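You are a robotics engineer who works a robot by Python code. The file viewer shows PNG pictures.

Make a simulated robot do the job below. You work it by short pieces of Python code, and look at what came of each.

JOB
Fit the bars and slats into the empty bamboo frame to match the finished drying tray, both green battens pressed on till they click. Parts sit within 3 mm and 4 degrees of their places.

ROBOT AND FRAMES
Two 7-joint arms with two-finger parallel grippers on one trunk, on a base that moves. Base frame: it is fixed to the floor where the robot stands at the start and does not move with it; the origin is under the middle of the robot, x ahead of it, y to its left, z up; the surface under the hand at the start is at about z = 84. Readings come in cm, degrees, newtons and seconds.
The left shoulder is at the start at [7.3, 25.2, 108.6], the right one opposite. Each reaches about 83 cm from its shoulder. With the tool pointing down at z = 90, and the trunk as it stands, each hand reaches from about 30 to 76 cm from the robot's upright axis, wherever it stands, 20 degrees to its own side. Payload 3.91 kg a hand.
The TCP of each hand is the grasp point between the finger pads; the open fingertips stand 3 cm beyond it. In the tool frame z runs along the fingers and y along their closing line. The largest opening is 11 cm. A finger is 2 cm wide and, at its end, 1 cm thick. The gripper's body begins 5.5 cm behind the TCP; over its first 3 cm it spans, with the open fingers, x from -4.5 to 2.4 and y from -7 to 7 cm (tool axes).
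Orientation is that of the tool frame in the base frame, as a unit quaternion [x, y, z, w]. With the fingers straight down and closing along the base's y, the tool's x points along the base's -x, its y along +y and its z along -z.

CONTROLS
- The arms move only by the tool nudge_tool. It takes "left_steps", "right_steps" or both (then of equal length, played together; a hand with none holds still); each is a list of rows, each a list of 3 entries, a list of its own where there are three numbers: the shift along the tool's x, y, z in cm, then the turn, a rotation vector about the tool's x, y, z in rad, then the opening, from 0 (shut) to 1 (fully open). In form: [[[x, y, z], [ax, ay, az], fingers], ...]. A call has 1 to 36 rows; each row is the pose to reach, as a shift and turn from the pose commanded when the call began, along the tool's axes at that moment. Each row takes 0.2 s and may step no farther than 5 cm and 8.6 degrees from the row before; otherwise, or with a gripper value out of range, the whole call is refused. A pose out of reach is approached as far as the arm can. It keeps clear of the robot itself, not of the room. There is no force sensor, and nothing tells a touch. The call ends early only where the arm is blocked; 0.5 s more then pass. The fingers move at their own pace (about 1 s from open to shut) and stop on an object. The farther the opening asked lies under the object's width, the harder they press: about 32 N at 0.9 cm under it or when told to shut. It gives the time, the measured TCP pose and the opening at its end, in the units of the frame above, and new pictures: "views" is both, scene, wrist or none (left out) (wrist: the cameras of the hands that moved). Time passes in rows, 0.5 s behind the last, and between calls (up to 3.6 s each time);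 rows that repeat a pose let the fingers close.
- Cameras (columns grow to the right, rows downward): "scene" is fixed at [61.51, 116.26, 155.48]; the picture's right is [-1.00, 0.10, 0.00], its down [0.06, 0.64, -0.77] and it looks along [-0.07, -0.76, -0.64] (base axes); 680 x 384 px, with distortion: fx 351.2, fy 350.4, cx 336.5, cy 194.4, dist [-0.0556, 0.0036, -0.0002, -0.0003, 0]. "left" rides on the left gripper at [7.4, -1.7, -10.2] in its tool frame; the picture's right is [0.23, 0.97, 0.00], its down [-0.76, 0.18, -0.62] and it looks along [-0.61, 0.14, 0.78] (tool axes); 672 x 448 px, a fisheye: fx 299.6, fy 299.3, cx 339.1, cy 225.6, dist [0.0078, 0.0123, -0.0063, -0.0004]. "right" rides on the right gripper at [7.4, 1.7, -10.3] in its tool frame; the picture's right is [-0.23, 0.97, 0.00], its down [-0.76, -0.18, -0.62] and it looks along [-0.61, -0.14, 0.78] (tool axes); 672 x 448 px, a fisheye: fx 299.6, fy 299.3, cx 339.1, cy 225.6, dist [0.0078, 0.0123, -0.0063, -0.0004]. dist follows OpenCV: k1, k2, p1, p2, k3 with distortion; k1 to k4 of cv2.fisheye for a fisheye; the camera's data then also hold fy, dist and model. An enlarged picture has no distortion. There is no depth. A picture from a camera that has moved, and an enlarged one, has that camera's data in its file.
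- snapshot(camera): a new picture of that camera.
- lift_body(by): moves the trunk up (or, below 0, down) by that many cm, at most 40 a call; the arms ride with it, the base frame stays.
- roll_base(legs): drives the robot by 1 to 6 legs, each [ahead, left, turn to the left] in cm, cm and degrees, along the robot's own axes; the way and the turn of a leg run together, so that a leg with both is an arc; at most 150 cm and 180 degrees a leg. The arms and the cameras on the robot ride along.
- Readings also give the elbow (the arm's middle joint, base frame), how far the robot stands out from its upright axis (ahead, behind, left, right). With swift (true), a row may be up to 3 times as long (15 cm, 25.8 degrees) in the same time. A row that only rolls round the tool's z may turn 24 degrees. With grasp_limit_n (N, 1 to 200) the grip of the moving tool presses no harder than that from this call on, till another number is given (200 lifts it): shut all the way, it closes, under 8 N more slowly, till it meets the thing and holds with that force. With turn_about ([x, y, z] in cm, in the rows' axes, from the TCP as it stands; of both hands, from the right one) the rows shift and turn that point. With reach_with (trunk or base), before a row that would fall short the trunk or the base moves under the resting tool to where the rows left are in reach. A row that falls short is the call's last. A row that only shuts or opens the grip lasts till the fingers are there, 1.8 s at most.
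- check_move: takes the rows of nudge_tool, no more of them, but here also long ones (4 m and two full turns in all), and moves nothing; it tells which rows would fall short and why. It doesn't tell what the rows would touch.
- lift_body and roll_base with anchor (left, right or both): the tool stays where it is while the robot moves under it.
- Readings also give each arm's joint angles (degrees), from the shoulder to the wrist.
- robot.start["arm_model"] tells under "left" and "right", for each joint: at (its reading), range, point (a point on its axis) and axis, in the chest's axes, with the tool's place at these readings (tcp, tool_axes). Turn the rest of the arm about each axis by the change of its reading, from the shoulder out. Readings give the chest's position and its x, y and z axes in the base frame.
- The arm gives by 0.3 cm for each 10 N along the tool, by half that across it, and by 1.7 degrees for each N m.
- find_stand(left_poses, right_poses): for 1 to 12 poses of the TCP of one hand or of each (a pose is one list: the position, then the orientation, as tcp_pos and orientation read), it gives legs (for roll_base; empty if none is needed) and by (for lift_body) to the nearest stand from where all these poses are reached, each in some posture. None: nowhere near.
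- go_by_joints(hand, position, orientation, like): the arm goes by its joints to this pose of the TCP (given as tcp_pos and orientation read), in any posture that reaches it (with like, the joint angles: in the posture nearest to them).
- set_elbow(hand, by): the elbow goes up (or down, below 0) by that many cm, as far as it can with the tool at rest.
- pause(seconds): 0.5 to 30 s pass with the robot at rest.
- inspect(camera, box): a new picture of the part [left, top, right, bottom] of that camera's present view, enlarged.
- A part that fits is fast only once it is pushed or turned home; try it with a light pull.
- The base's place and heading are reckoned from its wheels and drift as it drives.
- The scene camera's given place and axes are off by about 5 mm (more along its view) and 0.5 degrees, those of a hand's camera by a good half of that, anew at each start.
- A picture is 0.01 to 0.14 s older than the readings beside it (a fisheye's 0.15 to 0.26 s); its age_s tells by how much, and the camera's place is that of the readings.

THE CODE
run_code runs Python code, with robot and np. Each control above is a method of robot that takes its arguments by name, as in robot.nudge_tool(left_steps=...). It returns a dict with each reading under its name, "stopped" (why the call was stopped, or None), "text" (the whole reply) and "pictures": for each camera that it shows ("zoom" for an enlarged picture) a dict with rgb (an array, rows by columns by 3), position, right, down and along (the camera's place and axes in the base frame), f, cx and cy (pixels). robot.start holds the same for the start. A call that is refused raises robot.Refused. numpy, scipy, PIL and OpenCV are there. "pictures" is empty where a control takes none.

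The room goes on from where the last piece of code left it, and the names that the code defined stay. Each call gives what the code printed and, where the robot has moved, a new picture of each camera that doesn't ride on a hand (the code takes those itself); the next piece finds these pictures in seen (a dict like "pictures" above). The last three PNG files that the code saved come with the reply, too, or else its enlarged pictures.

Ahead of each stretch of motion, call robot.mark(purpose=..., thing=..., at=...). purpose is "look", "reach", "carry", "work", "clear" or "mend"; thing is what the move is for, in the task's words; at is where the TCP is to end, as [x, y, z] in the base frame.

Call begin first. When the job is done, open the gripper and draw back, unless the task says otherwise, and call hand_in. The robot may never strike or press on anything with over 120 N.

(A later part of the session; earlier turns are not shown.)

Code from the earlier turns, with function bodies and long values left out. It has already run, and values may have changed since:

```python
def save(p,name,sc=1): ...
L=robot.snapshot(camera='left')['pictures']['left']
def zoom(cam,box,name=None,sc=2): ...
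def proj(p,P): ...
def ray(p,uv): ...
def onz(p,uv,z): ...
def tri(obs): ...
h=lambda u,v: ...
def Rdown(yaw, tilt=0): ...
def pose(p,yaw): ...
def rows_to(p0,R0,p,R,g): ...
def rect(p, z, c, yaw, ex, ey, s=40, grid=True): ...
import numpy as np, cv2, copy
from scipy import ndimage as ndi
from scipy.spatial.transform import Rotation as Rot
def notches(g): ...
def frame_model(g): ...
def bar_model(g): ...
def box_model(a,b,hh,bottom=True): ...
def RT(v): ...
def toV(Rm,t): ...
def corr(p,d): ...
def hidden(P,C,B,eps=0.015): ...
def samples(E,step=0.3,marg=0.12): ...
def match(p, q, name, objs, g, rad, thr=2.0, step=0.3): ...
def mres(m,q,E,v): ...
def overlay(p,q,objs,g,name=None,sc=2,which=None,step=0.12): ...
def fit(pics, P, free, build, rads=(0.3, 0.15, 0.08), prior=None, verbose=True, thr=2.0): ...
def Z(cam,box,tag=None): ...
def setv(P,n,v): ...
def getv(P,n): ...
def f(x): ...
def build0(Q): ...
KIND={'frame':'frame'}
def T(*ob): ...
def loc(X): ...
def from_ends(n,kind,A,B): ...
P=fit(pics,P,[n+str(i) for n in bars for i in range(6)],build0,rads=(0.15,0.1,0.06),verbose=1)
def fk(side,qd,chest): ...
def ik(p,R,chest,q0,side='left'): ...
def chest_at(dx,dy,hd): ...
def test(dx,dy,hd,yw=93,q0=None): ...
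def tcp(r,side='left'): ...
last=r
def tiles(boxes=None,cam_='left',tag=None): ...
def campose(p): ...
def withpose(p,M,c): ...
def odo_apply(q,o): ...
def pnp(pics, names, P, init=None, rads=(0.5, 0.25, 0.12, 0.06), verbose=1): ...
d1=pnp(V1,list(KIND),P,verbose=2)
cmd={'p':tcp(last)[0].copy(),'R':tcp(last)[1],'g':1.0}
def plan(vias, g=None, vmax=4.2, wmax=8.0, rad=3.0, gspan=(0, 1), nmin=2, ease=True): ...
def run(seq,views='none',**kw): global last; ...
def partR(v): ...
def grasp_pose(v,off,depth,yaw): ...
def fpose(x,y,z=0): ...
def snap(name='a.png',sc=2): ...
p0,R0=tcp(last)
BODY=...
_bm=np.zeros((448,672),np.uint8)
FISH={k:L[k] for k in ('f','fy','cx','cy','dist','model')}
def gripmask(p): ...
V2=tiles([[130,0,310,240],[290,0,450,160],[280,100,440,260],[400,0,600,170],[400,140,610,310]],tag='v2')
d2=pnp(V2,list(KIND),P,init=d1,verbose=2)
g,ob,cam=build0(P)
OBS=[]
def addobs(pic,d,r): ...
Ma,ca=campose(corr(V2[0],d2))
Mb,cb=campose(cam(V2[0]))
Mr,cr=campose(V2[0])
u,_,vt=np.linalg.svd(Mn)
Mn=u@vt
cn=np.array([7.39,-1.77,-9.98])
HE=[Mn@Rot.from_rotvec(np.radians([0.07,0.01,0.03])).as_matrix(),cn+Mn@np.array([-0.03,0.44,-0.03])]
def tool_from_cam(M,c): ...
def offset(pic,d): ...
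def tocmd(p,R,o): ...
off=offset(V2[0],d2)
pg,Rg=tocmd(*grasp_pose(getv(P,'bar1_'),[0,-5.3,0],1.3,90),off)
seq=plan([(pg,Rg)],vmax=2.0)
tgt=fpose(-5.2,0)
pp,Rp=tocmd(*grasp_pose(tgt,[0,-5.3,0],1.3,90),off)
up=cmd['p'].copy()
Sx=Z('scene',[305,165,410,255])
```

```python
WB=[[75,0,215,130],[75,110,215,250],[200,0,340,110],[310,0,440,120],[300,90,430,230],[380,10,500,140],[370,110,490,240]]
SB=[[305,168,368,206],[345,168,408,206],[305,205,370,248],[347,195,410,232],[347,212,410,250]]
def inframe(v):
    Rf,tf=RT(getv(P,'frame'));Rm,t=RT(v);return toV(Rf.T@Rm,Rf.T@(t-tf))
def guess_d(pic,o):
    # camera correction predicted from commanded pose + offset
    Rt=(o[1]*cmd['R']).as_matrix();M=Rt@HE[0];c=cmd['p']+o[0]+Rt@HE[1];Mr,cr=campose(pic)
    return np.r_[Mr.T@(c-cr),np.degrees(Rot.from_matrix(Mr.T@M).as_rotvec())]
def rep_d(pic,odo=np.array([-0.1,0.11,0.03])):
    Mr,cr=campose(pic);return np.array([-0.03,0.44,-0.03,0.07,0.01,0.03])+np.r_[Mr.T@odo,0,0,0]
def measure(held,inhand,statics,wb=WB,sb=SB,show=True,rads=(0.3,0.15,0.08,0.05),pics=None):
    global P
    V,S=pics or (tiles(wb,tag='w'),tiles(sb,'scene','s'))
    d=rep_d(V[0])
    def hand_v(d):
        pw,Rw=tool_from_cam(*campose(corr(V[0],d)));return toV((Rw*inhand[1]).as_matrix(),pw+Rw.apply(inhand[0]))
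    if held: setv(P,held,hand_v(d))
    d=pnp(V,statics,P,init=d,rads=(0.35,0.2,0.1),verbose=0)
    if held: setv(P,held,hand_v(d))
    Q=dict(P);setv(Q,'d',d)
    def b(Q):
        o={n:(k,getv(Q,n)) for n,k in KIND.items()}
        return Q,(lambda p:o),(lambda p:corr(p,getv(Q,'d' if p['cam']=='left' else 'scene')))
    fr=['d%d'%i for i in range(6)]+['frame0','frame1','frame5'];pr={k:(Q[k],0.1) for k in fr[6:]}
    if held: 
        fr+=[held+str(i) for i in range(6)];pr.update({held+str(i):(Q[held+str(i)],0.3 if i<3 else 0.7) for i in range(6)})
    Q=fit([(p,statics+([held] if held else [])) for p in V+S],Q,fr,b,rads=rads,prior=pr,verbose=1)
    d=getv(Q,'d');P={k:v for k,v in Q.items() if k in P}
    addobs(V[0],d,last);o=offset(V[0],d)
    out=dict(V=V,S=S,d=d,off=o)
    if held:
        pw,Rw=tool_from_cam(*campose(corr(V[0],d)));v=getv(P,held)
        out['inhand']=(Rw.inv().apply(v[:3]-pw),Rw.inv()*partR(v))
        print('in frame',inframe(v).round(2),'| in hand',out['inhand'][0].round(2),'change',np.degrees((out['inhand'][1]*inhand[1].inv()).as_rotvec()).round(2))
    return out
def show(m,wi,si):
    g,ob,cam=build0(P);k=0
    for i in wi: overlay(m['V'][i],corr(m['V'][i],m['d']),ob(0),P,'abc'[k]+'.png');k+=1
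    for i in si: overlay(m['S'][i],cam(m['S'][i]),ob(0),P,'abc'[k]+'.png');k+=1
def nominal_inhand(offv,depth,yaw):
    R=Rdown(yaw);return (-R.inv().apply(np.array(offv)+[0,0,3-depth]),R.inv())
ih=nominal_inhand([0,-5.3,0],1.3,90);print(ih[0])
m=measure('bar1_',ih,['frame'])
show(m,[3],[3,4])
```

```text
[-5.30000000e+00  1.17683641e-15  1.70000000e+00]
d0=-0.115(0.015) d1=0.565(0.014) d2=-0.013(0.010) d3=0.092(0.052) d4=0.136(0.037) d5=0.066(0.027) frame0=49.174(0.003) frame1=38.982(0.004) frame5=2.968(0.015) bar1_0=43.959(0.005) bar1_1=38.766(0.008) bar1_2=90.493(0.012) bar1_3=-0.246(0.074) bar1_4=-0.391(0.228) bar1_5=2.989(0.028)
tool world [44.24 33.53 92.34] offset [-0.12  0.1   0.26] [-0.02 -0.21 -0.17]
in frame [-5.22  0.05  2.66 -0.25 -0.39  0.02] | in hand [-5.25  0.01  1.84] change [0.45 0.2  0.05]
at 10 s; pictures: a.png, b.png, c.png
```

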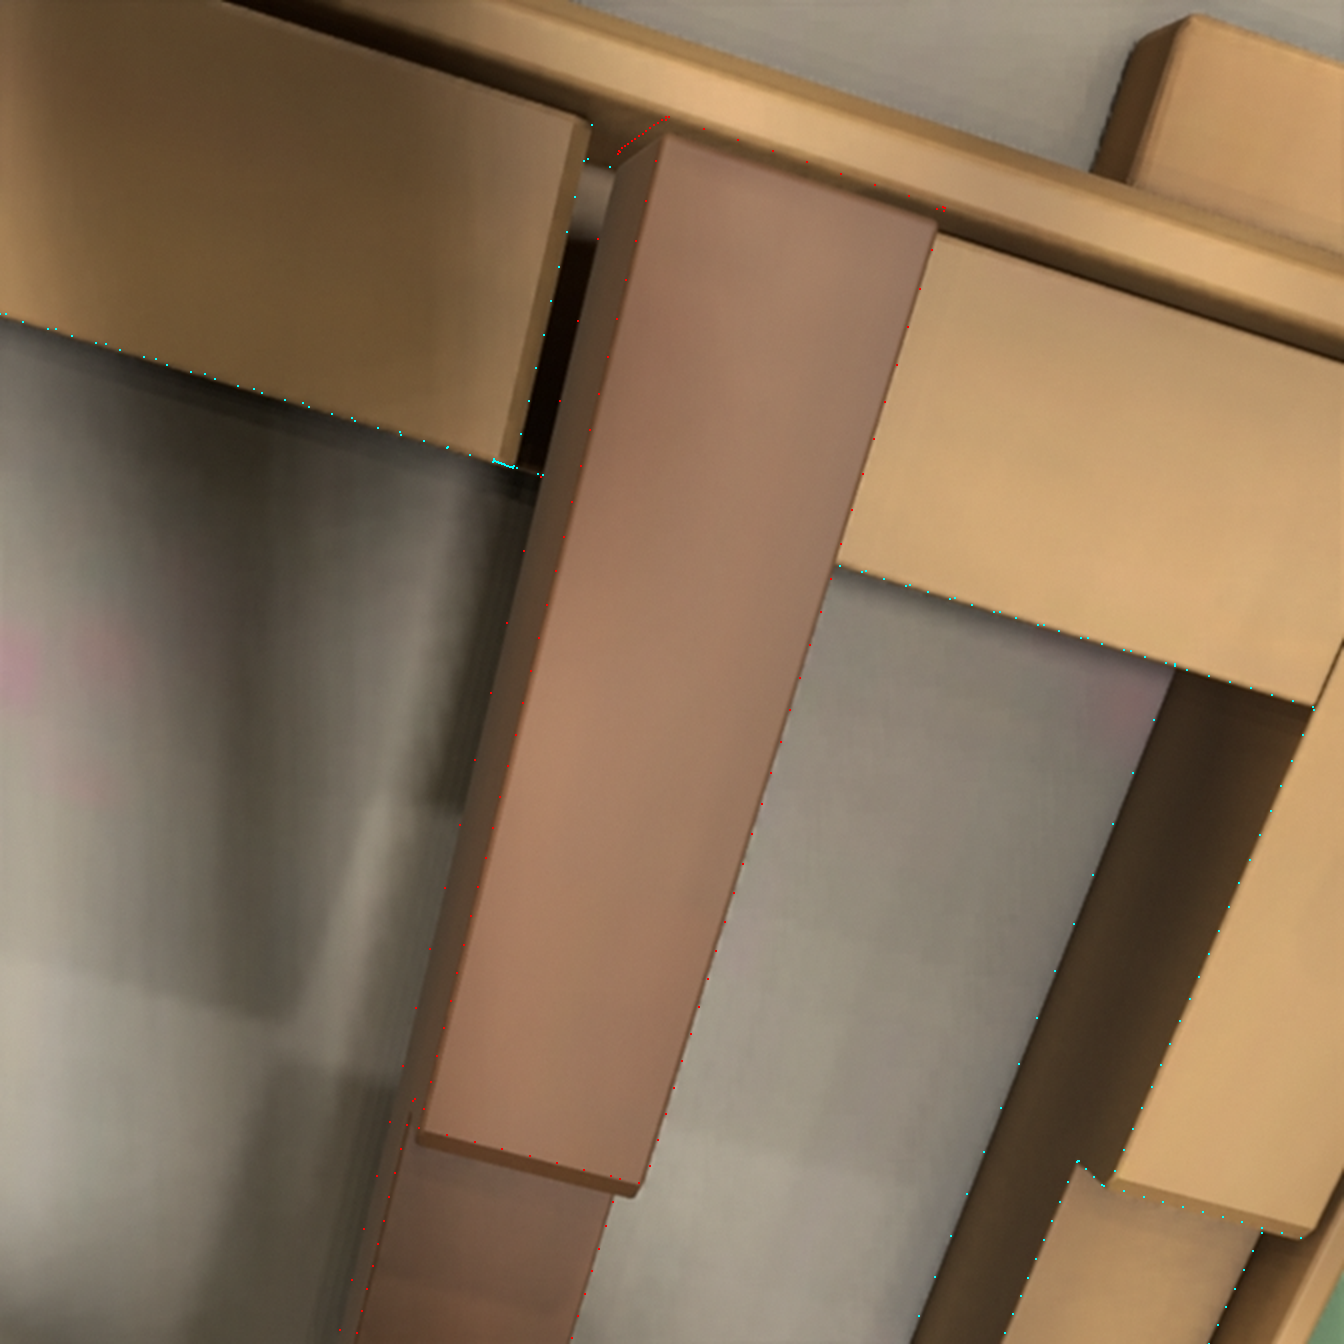

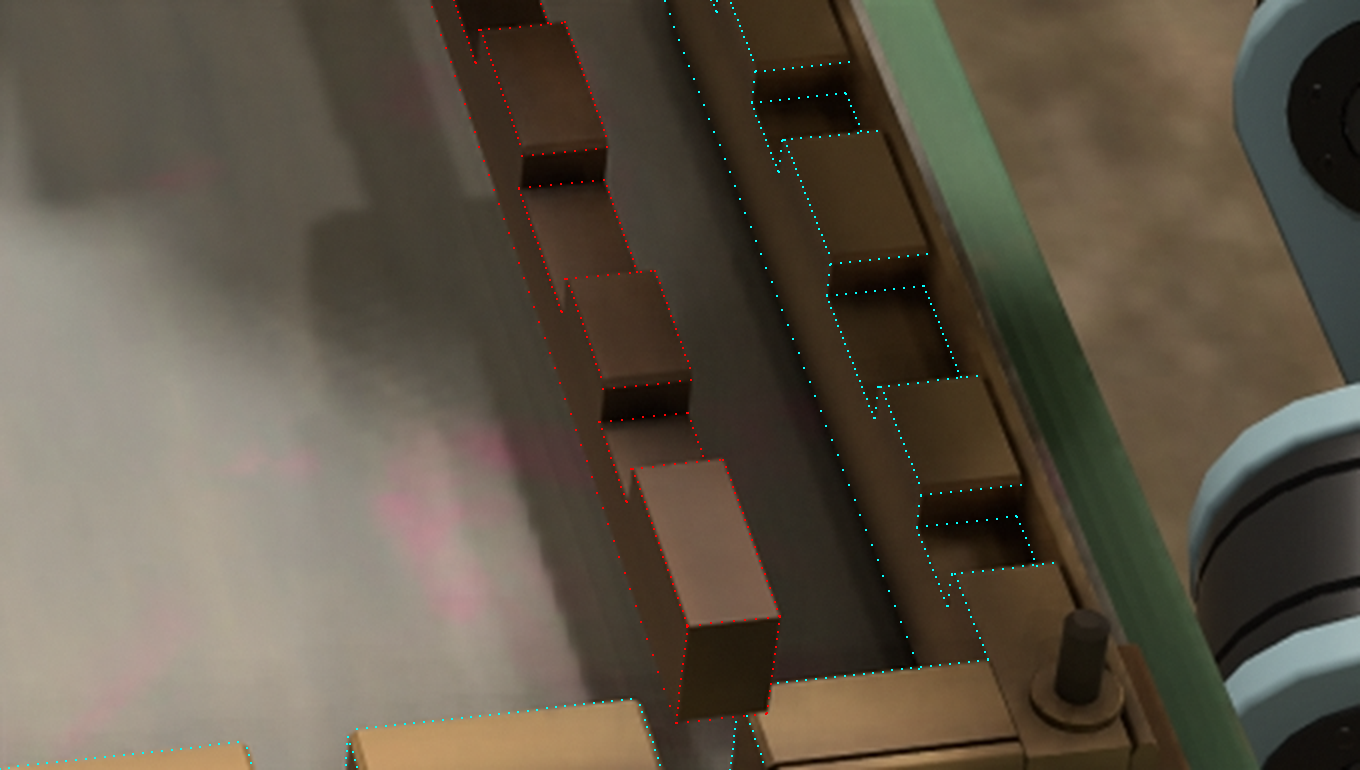

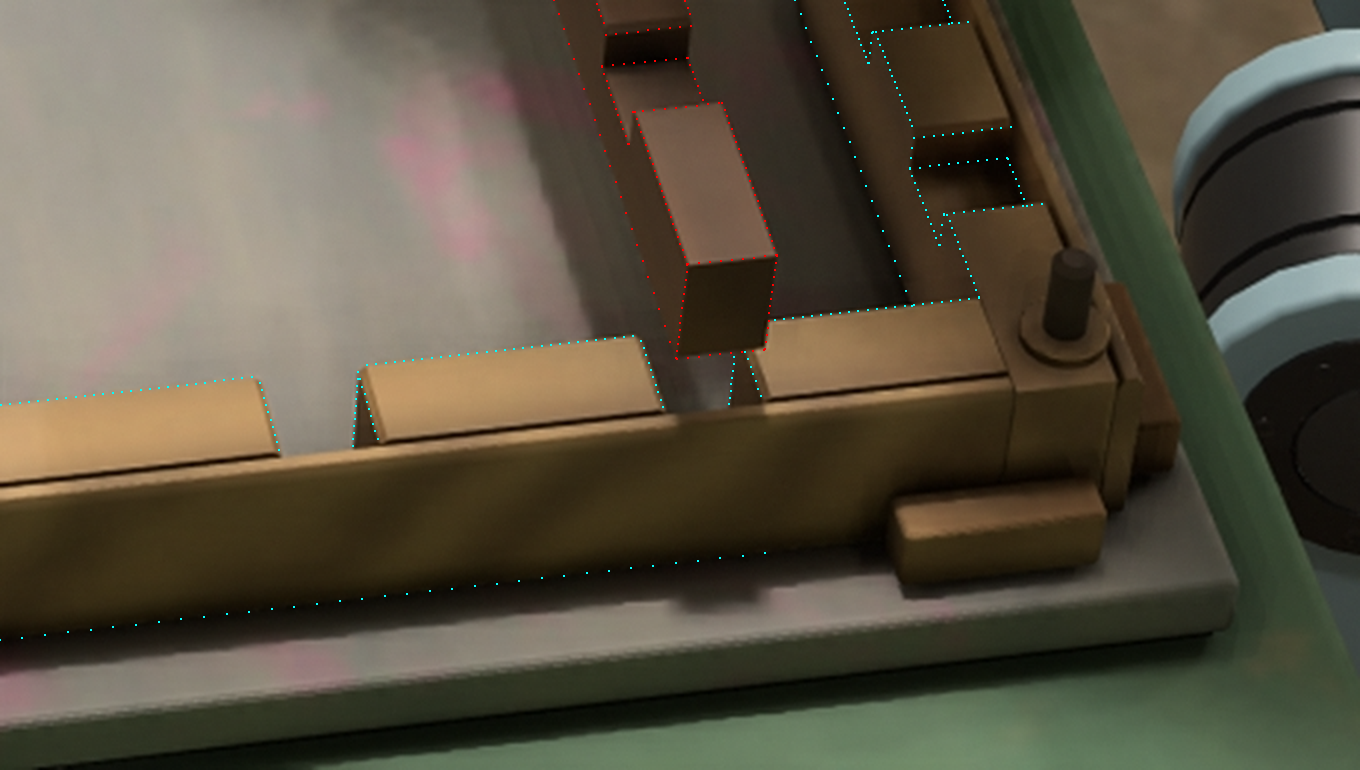

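```python
P['bl']=13.46
def place_cmd(m,tgt):
    Rt=partR(tgt)*m['inhand'][1].inv();pt=np.array(tgt[:3])-Rt.apply(m['inhand'][0])
    return tocmd(pt,Rt,m['off'])
pp,Rp=place_cmd(m,fpose(-5.2,-0.02,0.03))
print(pp-cmd['p'],np.degrees((Rp*cmd['R'].inv()).as_rotvec()))
r=run([(pp+[0,0,2.2],Rp,0.),(pp+[0,0,1.8],Rp,0.),(pp+[0,0,1.3],Rp,0.),(pp+[0,0,0.6],Rp,0.),(pp,Rp,0.)])
m2=measure('bar1_',m['inhand'],['frame'])
show(m2,[3],[4])
```

```text
[ 0.0349325  -0.08034894 -2.64929439] [ 0.22427915  0.40414058 -0.021074  ]
rows 5 stopped None | t 11.8 tcp [44.43 33.42 89.54] err [0.03 0.08 0.11] [ 0.11 -0.33 -0.11] w 1.12 q [48.0, 118.2, -34.3, 136.9, 99.5, -61.3, 142.7] chest [8.08, -0.63, 109.67]
d0=-0.057(0.014) d1=0.488(0.012) d2=0.034(0.009) d3=0.080(0.051) d4=0.124(0.039) d5=0.053(0.029) frame0=49.175(0.003) frame1=38.982(0.004) frame5=2.963(0.015) bar1_0=44.024(0.005) bar1_1=38.732(0.009) bar1_2=87.797(0.013) bar1_3=0.009(0.100) bar1_4=-0.146(0.254) bar1_5=3.009(0.034)
tool world [44.32 33.47 89.63] offset [-0.08  0.13  0.2 ] [-0.15 -0.18 -0.09]
in frame [-5.16  0.02 -0.04  0.01 -0.15  0.05] | in hand [-5.26  0.    1.84] change [ 0.18 -0.13  0.03]
at 12 s; pictures: scene, a.png, b.png
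```

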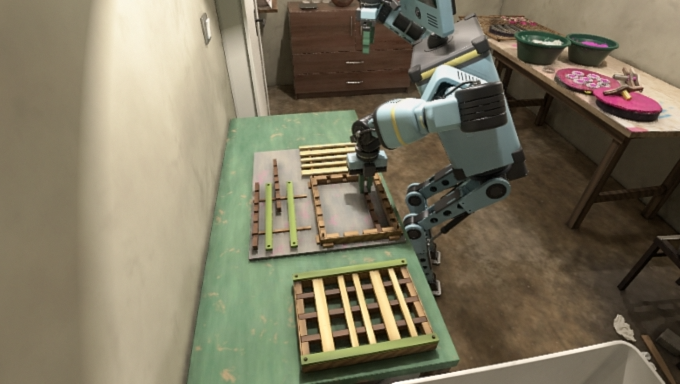

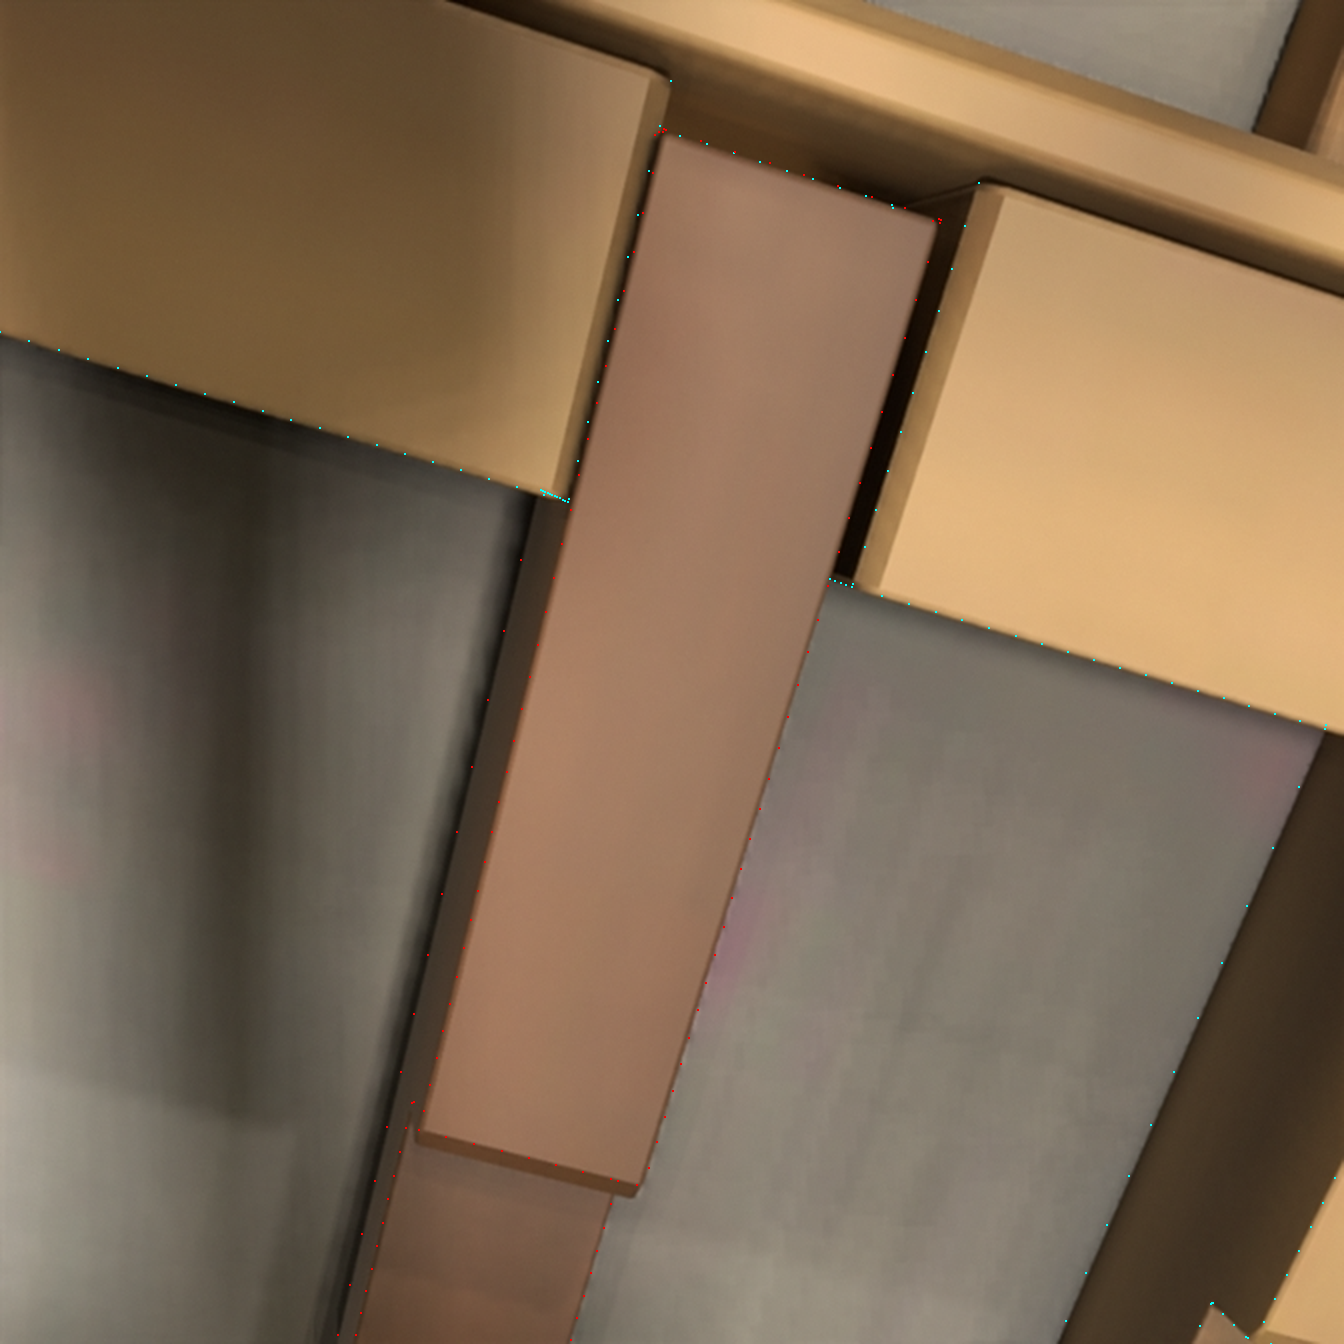

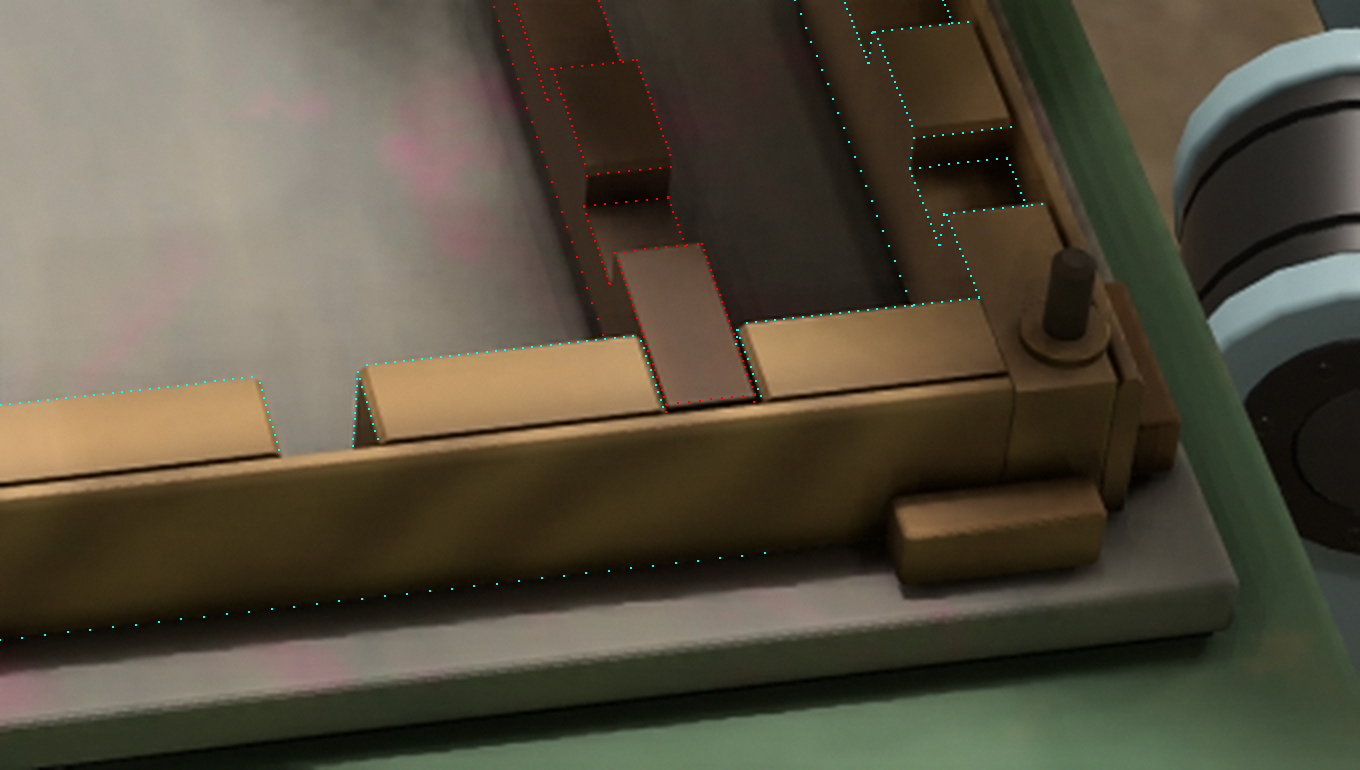

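```python
def release(g,rise=4.0):
    robot.mark(purpose='clear',thing=THING,at=list(map(float,cmd['p']+[0,0,rise])))
    return run([(cmd['p'],cmd['R'],g)])
THING='first bar'
release(0.21)
off0=off
pg,Rg=tocmd(*grasp_pose(getv(P,'bar2_'),[0,-5.3,0],1.3,90),off0)
THING='second bar'
robot.mark(purpose='reach',thing=THING,at=list(map(float,pg)))
up=cmd['p'].copy();up[2]=95.0
r=run(plan([(up,cmd['R']),(pg+[0,0,6.2],Rg),(pg+[0,0,2.6],Rg)],rad=2.5))
s=snap()
V=tiles([[130,0,310,240],[290,0,450,160],[280,100,440,260],[400,0,600,170],[400,140,610,310]],tag='v')
d=pnp(V,list(KIND),P,init=rep_d(V[0]),rads=(0.3,0.15,0.08));addobs(V[0],d,last);off=offset(V[0],d)
g,ob,cam=build0(P);overlay(V[2],corr(V[2],d),ob(0),P,'b.png')
```

```text
rows 1 stopped None | t 12.5 tcp [44.4  33.32 89.39] err [-0.   -0.02 -0.04] [-0.13 -0.25 -0.02] w 2.29 q [47.9, 118.1, -34.3, 137.0, 99.3, -61.3, 142.9] chest [8.11, -0.6, 109.66]
rows 12 stopped None | t 15.4 tcp [72.23 21.09 91.64] err [ 0.07 -0.07  0.07] [ 0.07 -0.02  0.19] w 2.29 q [-30.3, 138.6, 40.5, 73.1, 118.8, -72.1, 130.5] chest [8.12, -0.6, 109.65]
d0=0.057(0.014) d1=0.668(0.014) d2=-0.048(0.015) d3=0.275(0.045) d4=0.011(0.043) d5=0.038(0.030)
tool world [72.02 21.29 91.9 ] offset [-0.14  0.13  0.33] [-0.21  0.04  0.06]
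at 15 s; pictures: scene, a.png, b.png
```

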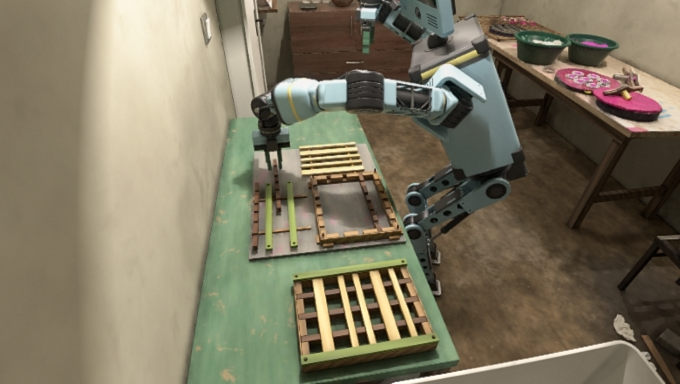

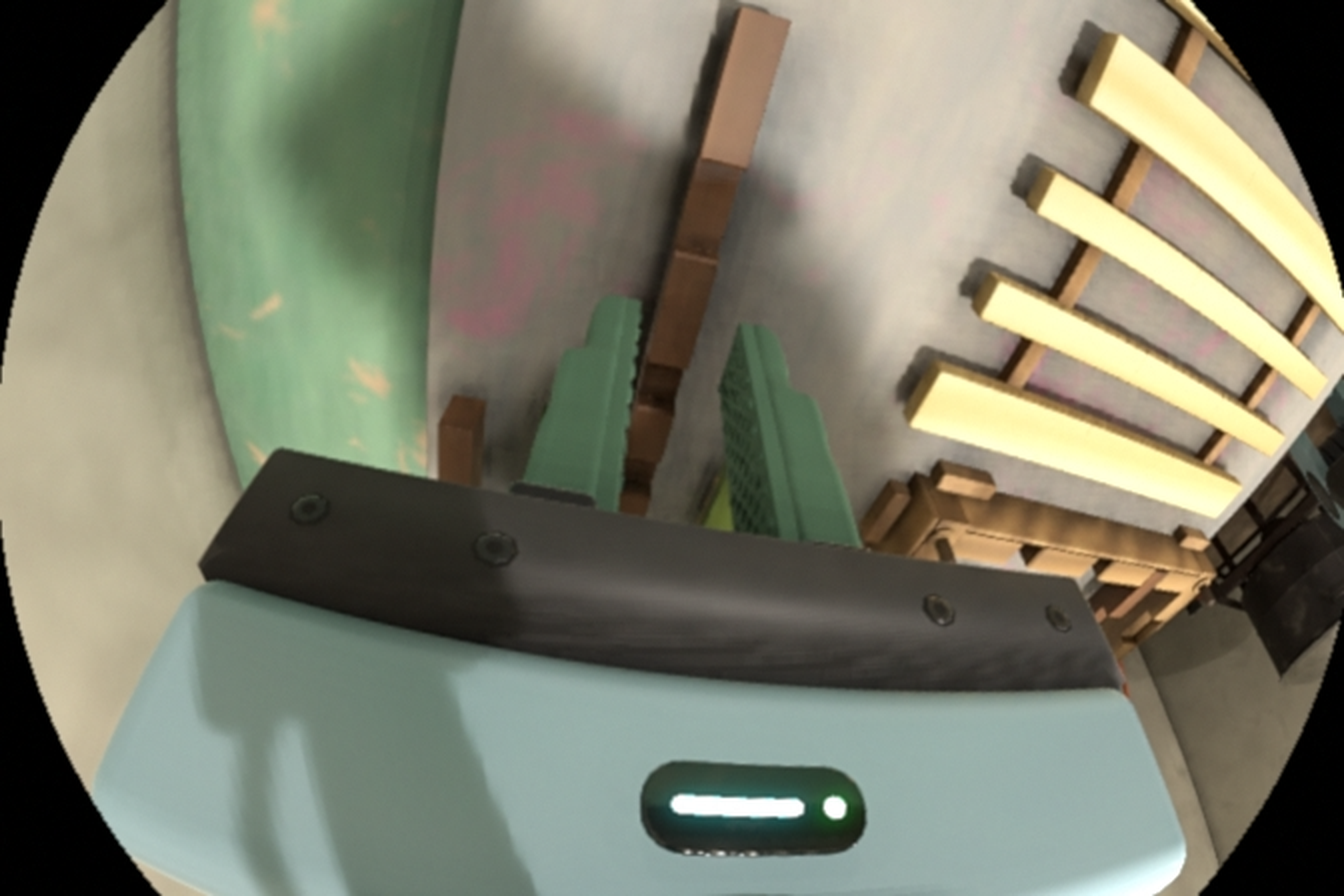

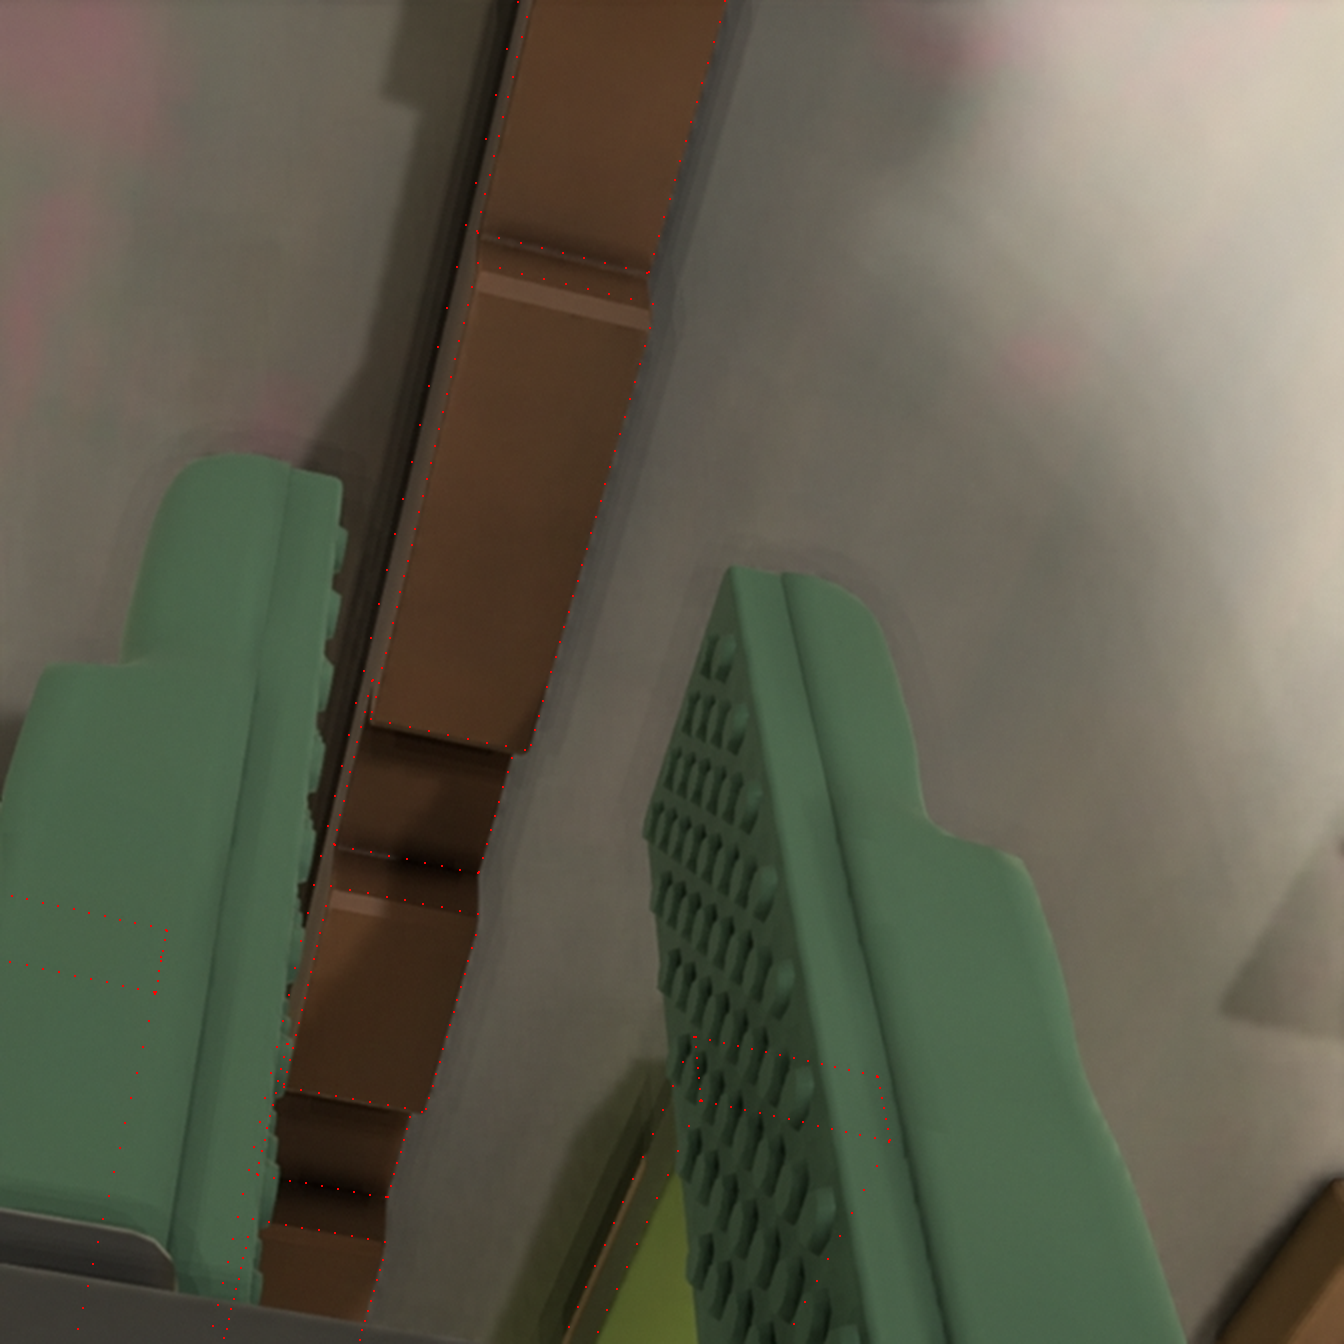

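```python
def pick(name,offv,depth,yaw,off,gopen):
    pg,Rg=tocmd(*grasp_pose(getv(P,name),offv,depth,yaw),off)
    seq=plan([(pg,Rg)],vmax=2.0)
    return run(seq+[(pg,Rg,0.0),(pg,Rg,0.0)])
def carry(tgt,ih,off,hover,zup=95.6):
    pp,Rp=place_cmd(dict(inhand=ih,off=off),tgt)
    robot.mark(purpose='carry',thing=THING,at=list(map(float,pp)))
    up=cmd['p'].copy();up[2]=zup;q=pp.copy();q[2]=max(zup,pp[2]+hover+1.5)
    return run(plan([(up,cmd['R']),(q,Rp),(pp+[0,0,hover],Rp)],vmax=3.5,rad=2.5))
r=pick('bar2_',[0,-5.3,0],1.3,90,off,0.21)
assert 1.0<r['left_gripper_width']<1.3
offF=m2['off']
r=carry(fpose(0,0,0),ih,offF,2.5)
s=snap('c.png')
SBm=[[305,168,368,206],[345,168,408,206],[305,205,370,248],[330,190,393,226],[335,212,400,250]]
m=measure('bar2_',ih,['frame','bar1_'],sb=SBm)
show(m,[3],[4])
```

```text
rows 6 stopped None | t 17.4 tcp [72.28 20.96 88.61] err [ 0.1  -0.07 -0.08] [-0.22 -0.29 -0.07] w 1.11 q [-33.0, 138.7, 40.0, 73.7, 117.8, -68.3, 130.9] chest [8.11, -0.59, 109.65]
rows 13 stopped None | t 20.2 tcp [49.6  33.44 91.86] err [ 0.07 -0.12  0.02] [ 0.18 -0.33  0.02] w 1.1 q [11.4, 78.1, 30.8, 127.0, 87.1, -105.7, 142.5] chest [8.12, -0.59, 109.66]
d0=-0.584(0.021) d1=0.499(0.025) d2=-0.025(0.009) d3=-0.402(0.091) d4=1.397(0.056) d5=1.200(0.043) frame0=49.180(0.003) frame1=38.983(0.004) frame5=2.951(0.016) bar2_0=49.275(0.005) bar2_1=39.060(0.009) bar2_2=90.438(0.013) bar2_3=0.199(0.076) bar2_4=0.551(0.225) bar2_5=3.162(0.026)
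tool world [49.62 33.63 91.93] offset [0.1  0.07 0.08] [0.05 1.49 0.04]
in frame [0.1  0.07 2.6  0.2  0.55 0.21] | in hand [-5.43  0.01  1.51] change [ 1.1   0.08 -0.08]
at 20 s; pictures: scene, c.png, a.png, b.png
```

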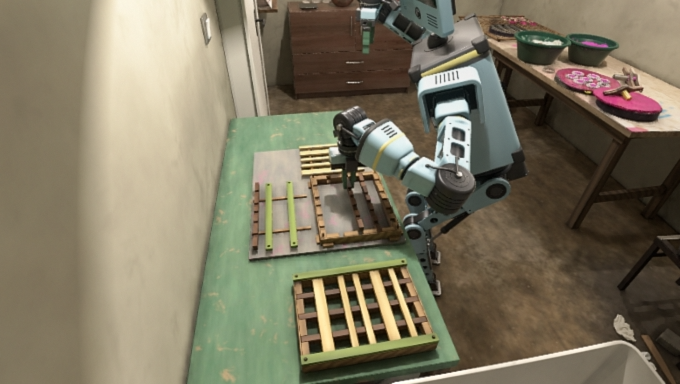

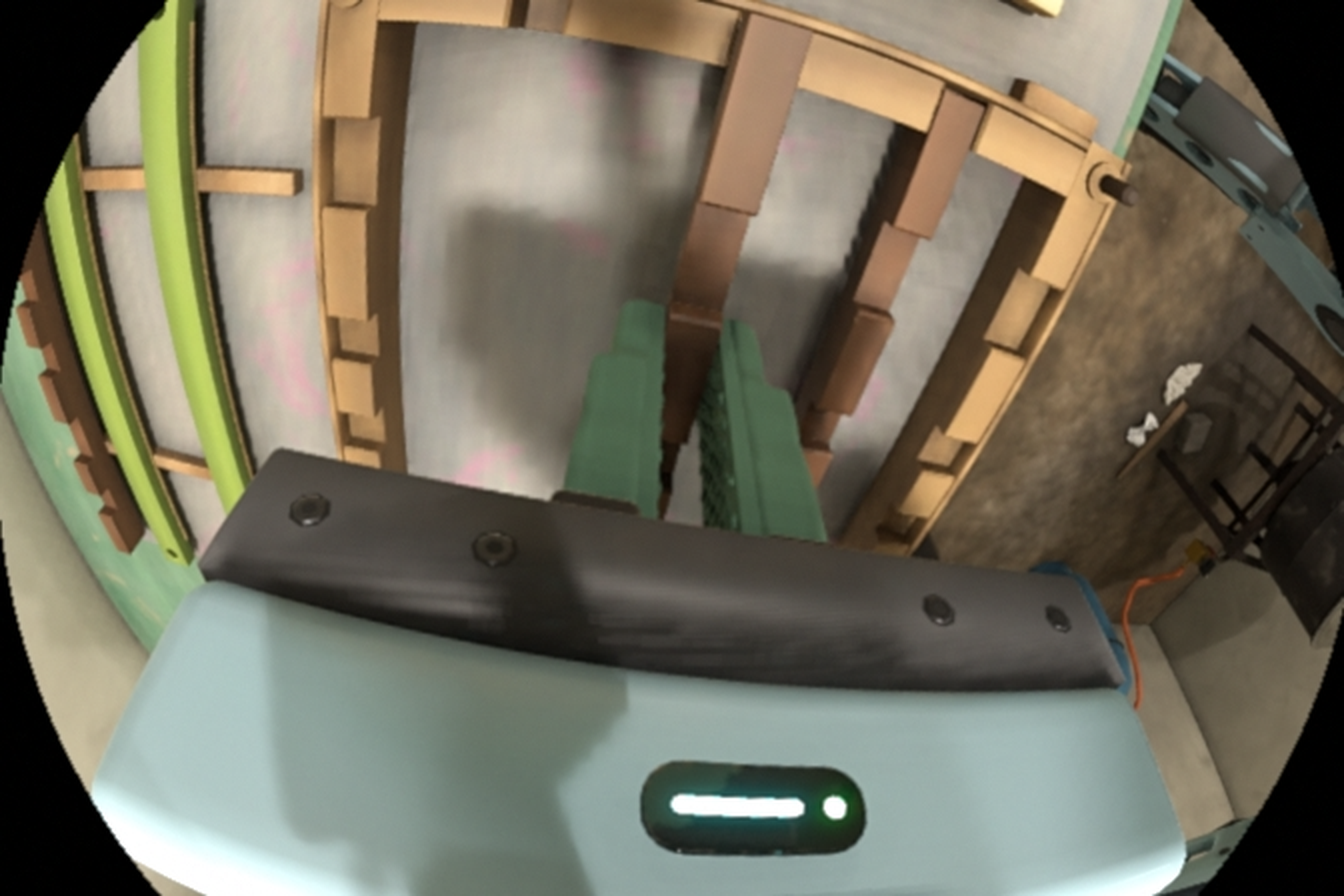

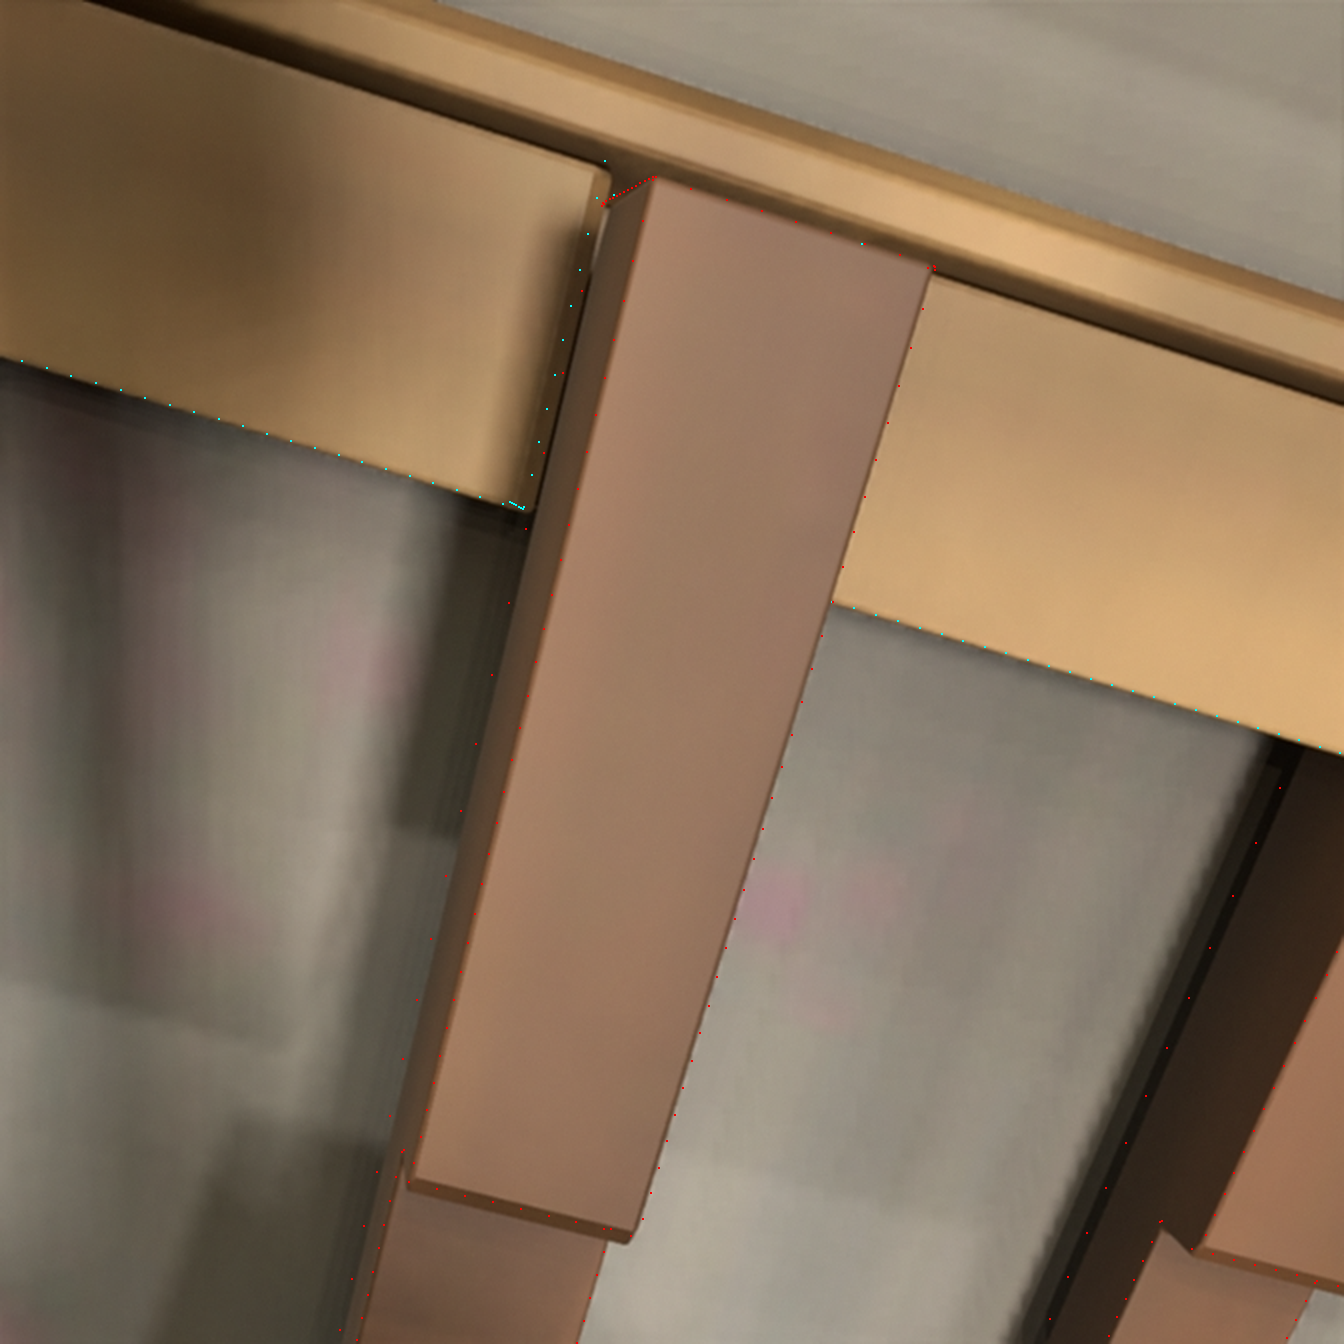

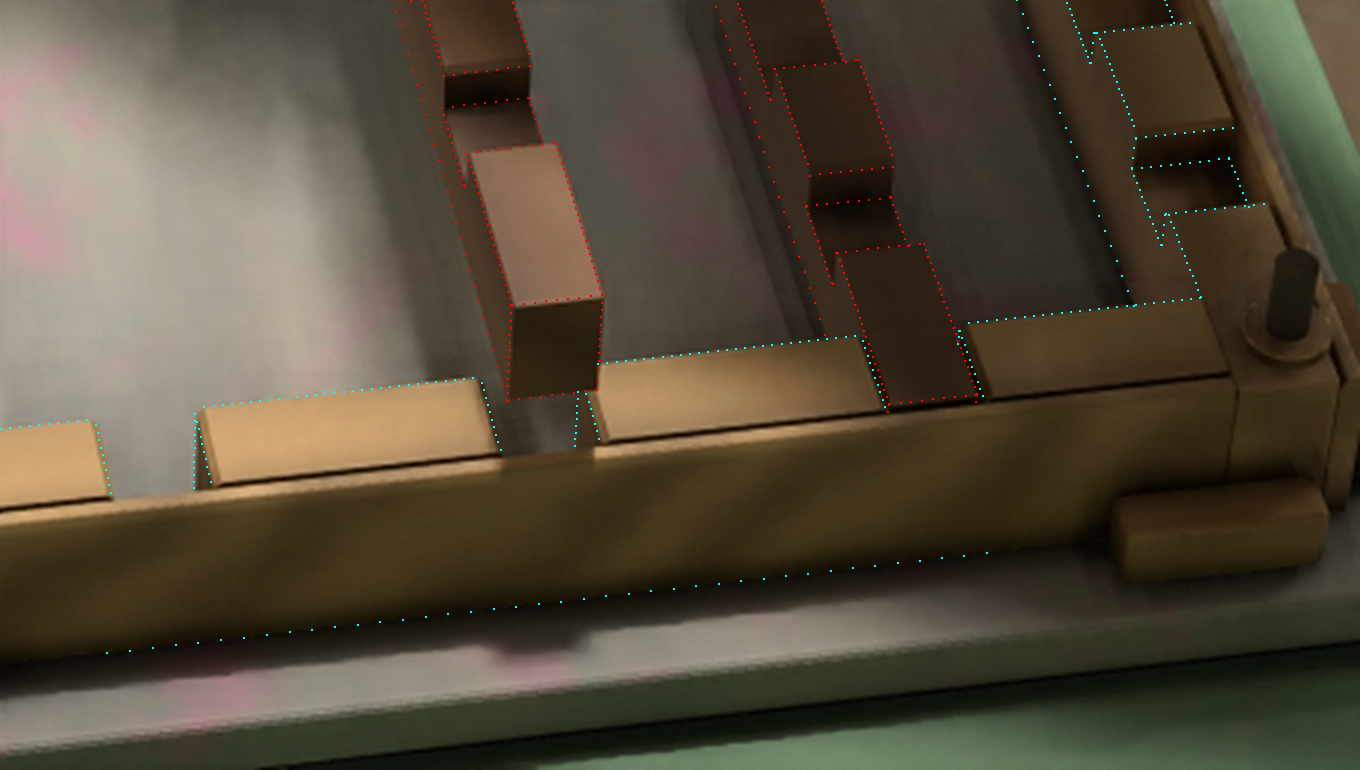

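```python
print(last['left_elbow'])
def pnp(pics,names,P,init=None,rads=(0.5,0.25,0.12,0.06),verbose=1):
    Q=dict(P);setv(Q,'d',init)
    def b(Q):
        o={n:(k,getv(Q,n)) for n,k in KIND.items()}
        return Q,(lambda p:o),(lambda p:corr(p,getv(Q,'d')))
    pr={'d%d'%i:(init[i],0.06 if i<3 else 0.05) for i in range(6)}
    Q=fit([(p,names) for p in pics],Q,['d%d'%i for i in range(6)],b,rads=rads[:-1],verbose=0,prior=pr)
    pr={'d%d'%i:(init[i],0.15 if i<3 else 0.15) for i in range(6)}
    Q=fit([(p,names) for p in pics],Q,['d%d'%i for i in range(6)],b,rads=rads[-1:]*2,verbose=verbose,prior=pr)
    return getv(Q,'d')
def rep_d(pic,odo=np.array([-0.12,0.12,0.12])):
    Mr,cr=campose(pic);return np.array([-0.03,0.44,-0.03,0.09,0.1,0.05])+np.r_[Mr.T@odo,0,0,0]
OBS.pop()
d=pnp(m['V'],['frame','bar1_'],P,init=rep_d(m['V'][0]),rads=(0.25,0.15,0.08),verbose=2)
print(rep_d(m['V'][0]))
g,ob,cam=build0(P)
for k,i in enumerate((1,2,6)): overlay(m['V'][i],corr(m['V'][i],d),ob(0),P,'abc'[k]+'.png')
```

```text
[28.18, 53.68, 102.57]
w frame 29 med mm 0.11
w frame 33 med mm 0.17
w frame 29 med mm 0.08
w frame 22 med mm 0.05
w bar1_ 14 med mm 0.38
w bar1_ 39 med mm 0.34
w frame 44 med mm 0.13
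w bar1_ 45 med mm 0.37
w frame 21 med mm 0.20
w bar1_ 63 med mm 0.25
d0=-0.151(0.028) d1=0.560(0.022) d2=0.059(0.010) d3=-0.109(0.084) d4=0.410(0.068) d5=0.399(0.053)
[ 0.0509085   0.63145093 -0.03059757  0.09        0.1         0.05      ]
at 20 s; pictures: a.png, b.png, c.png
```

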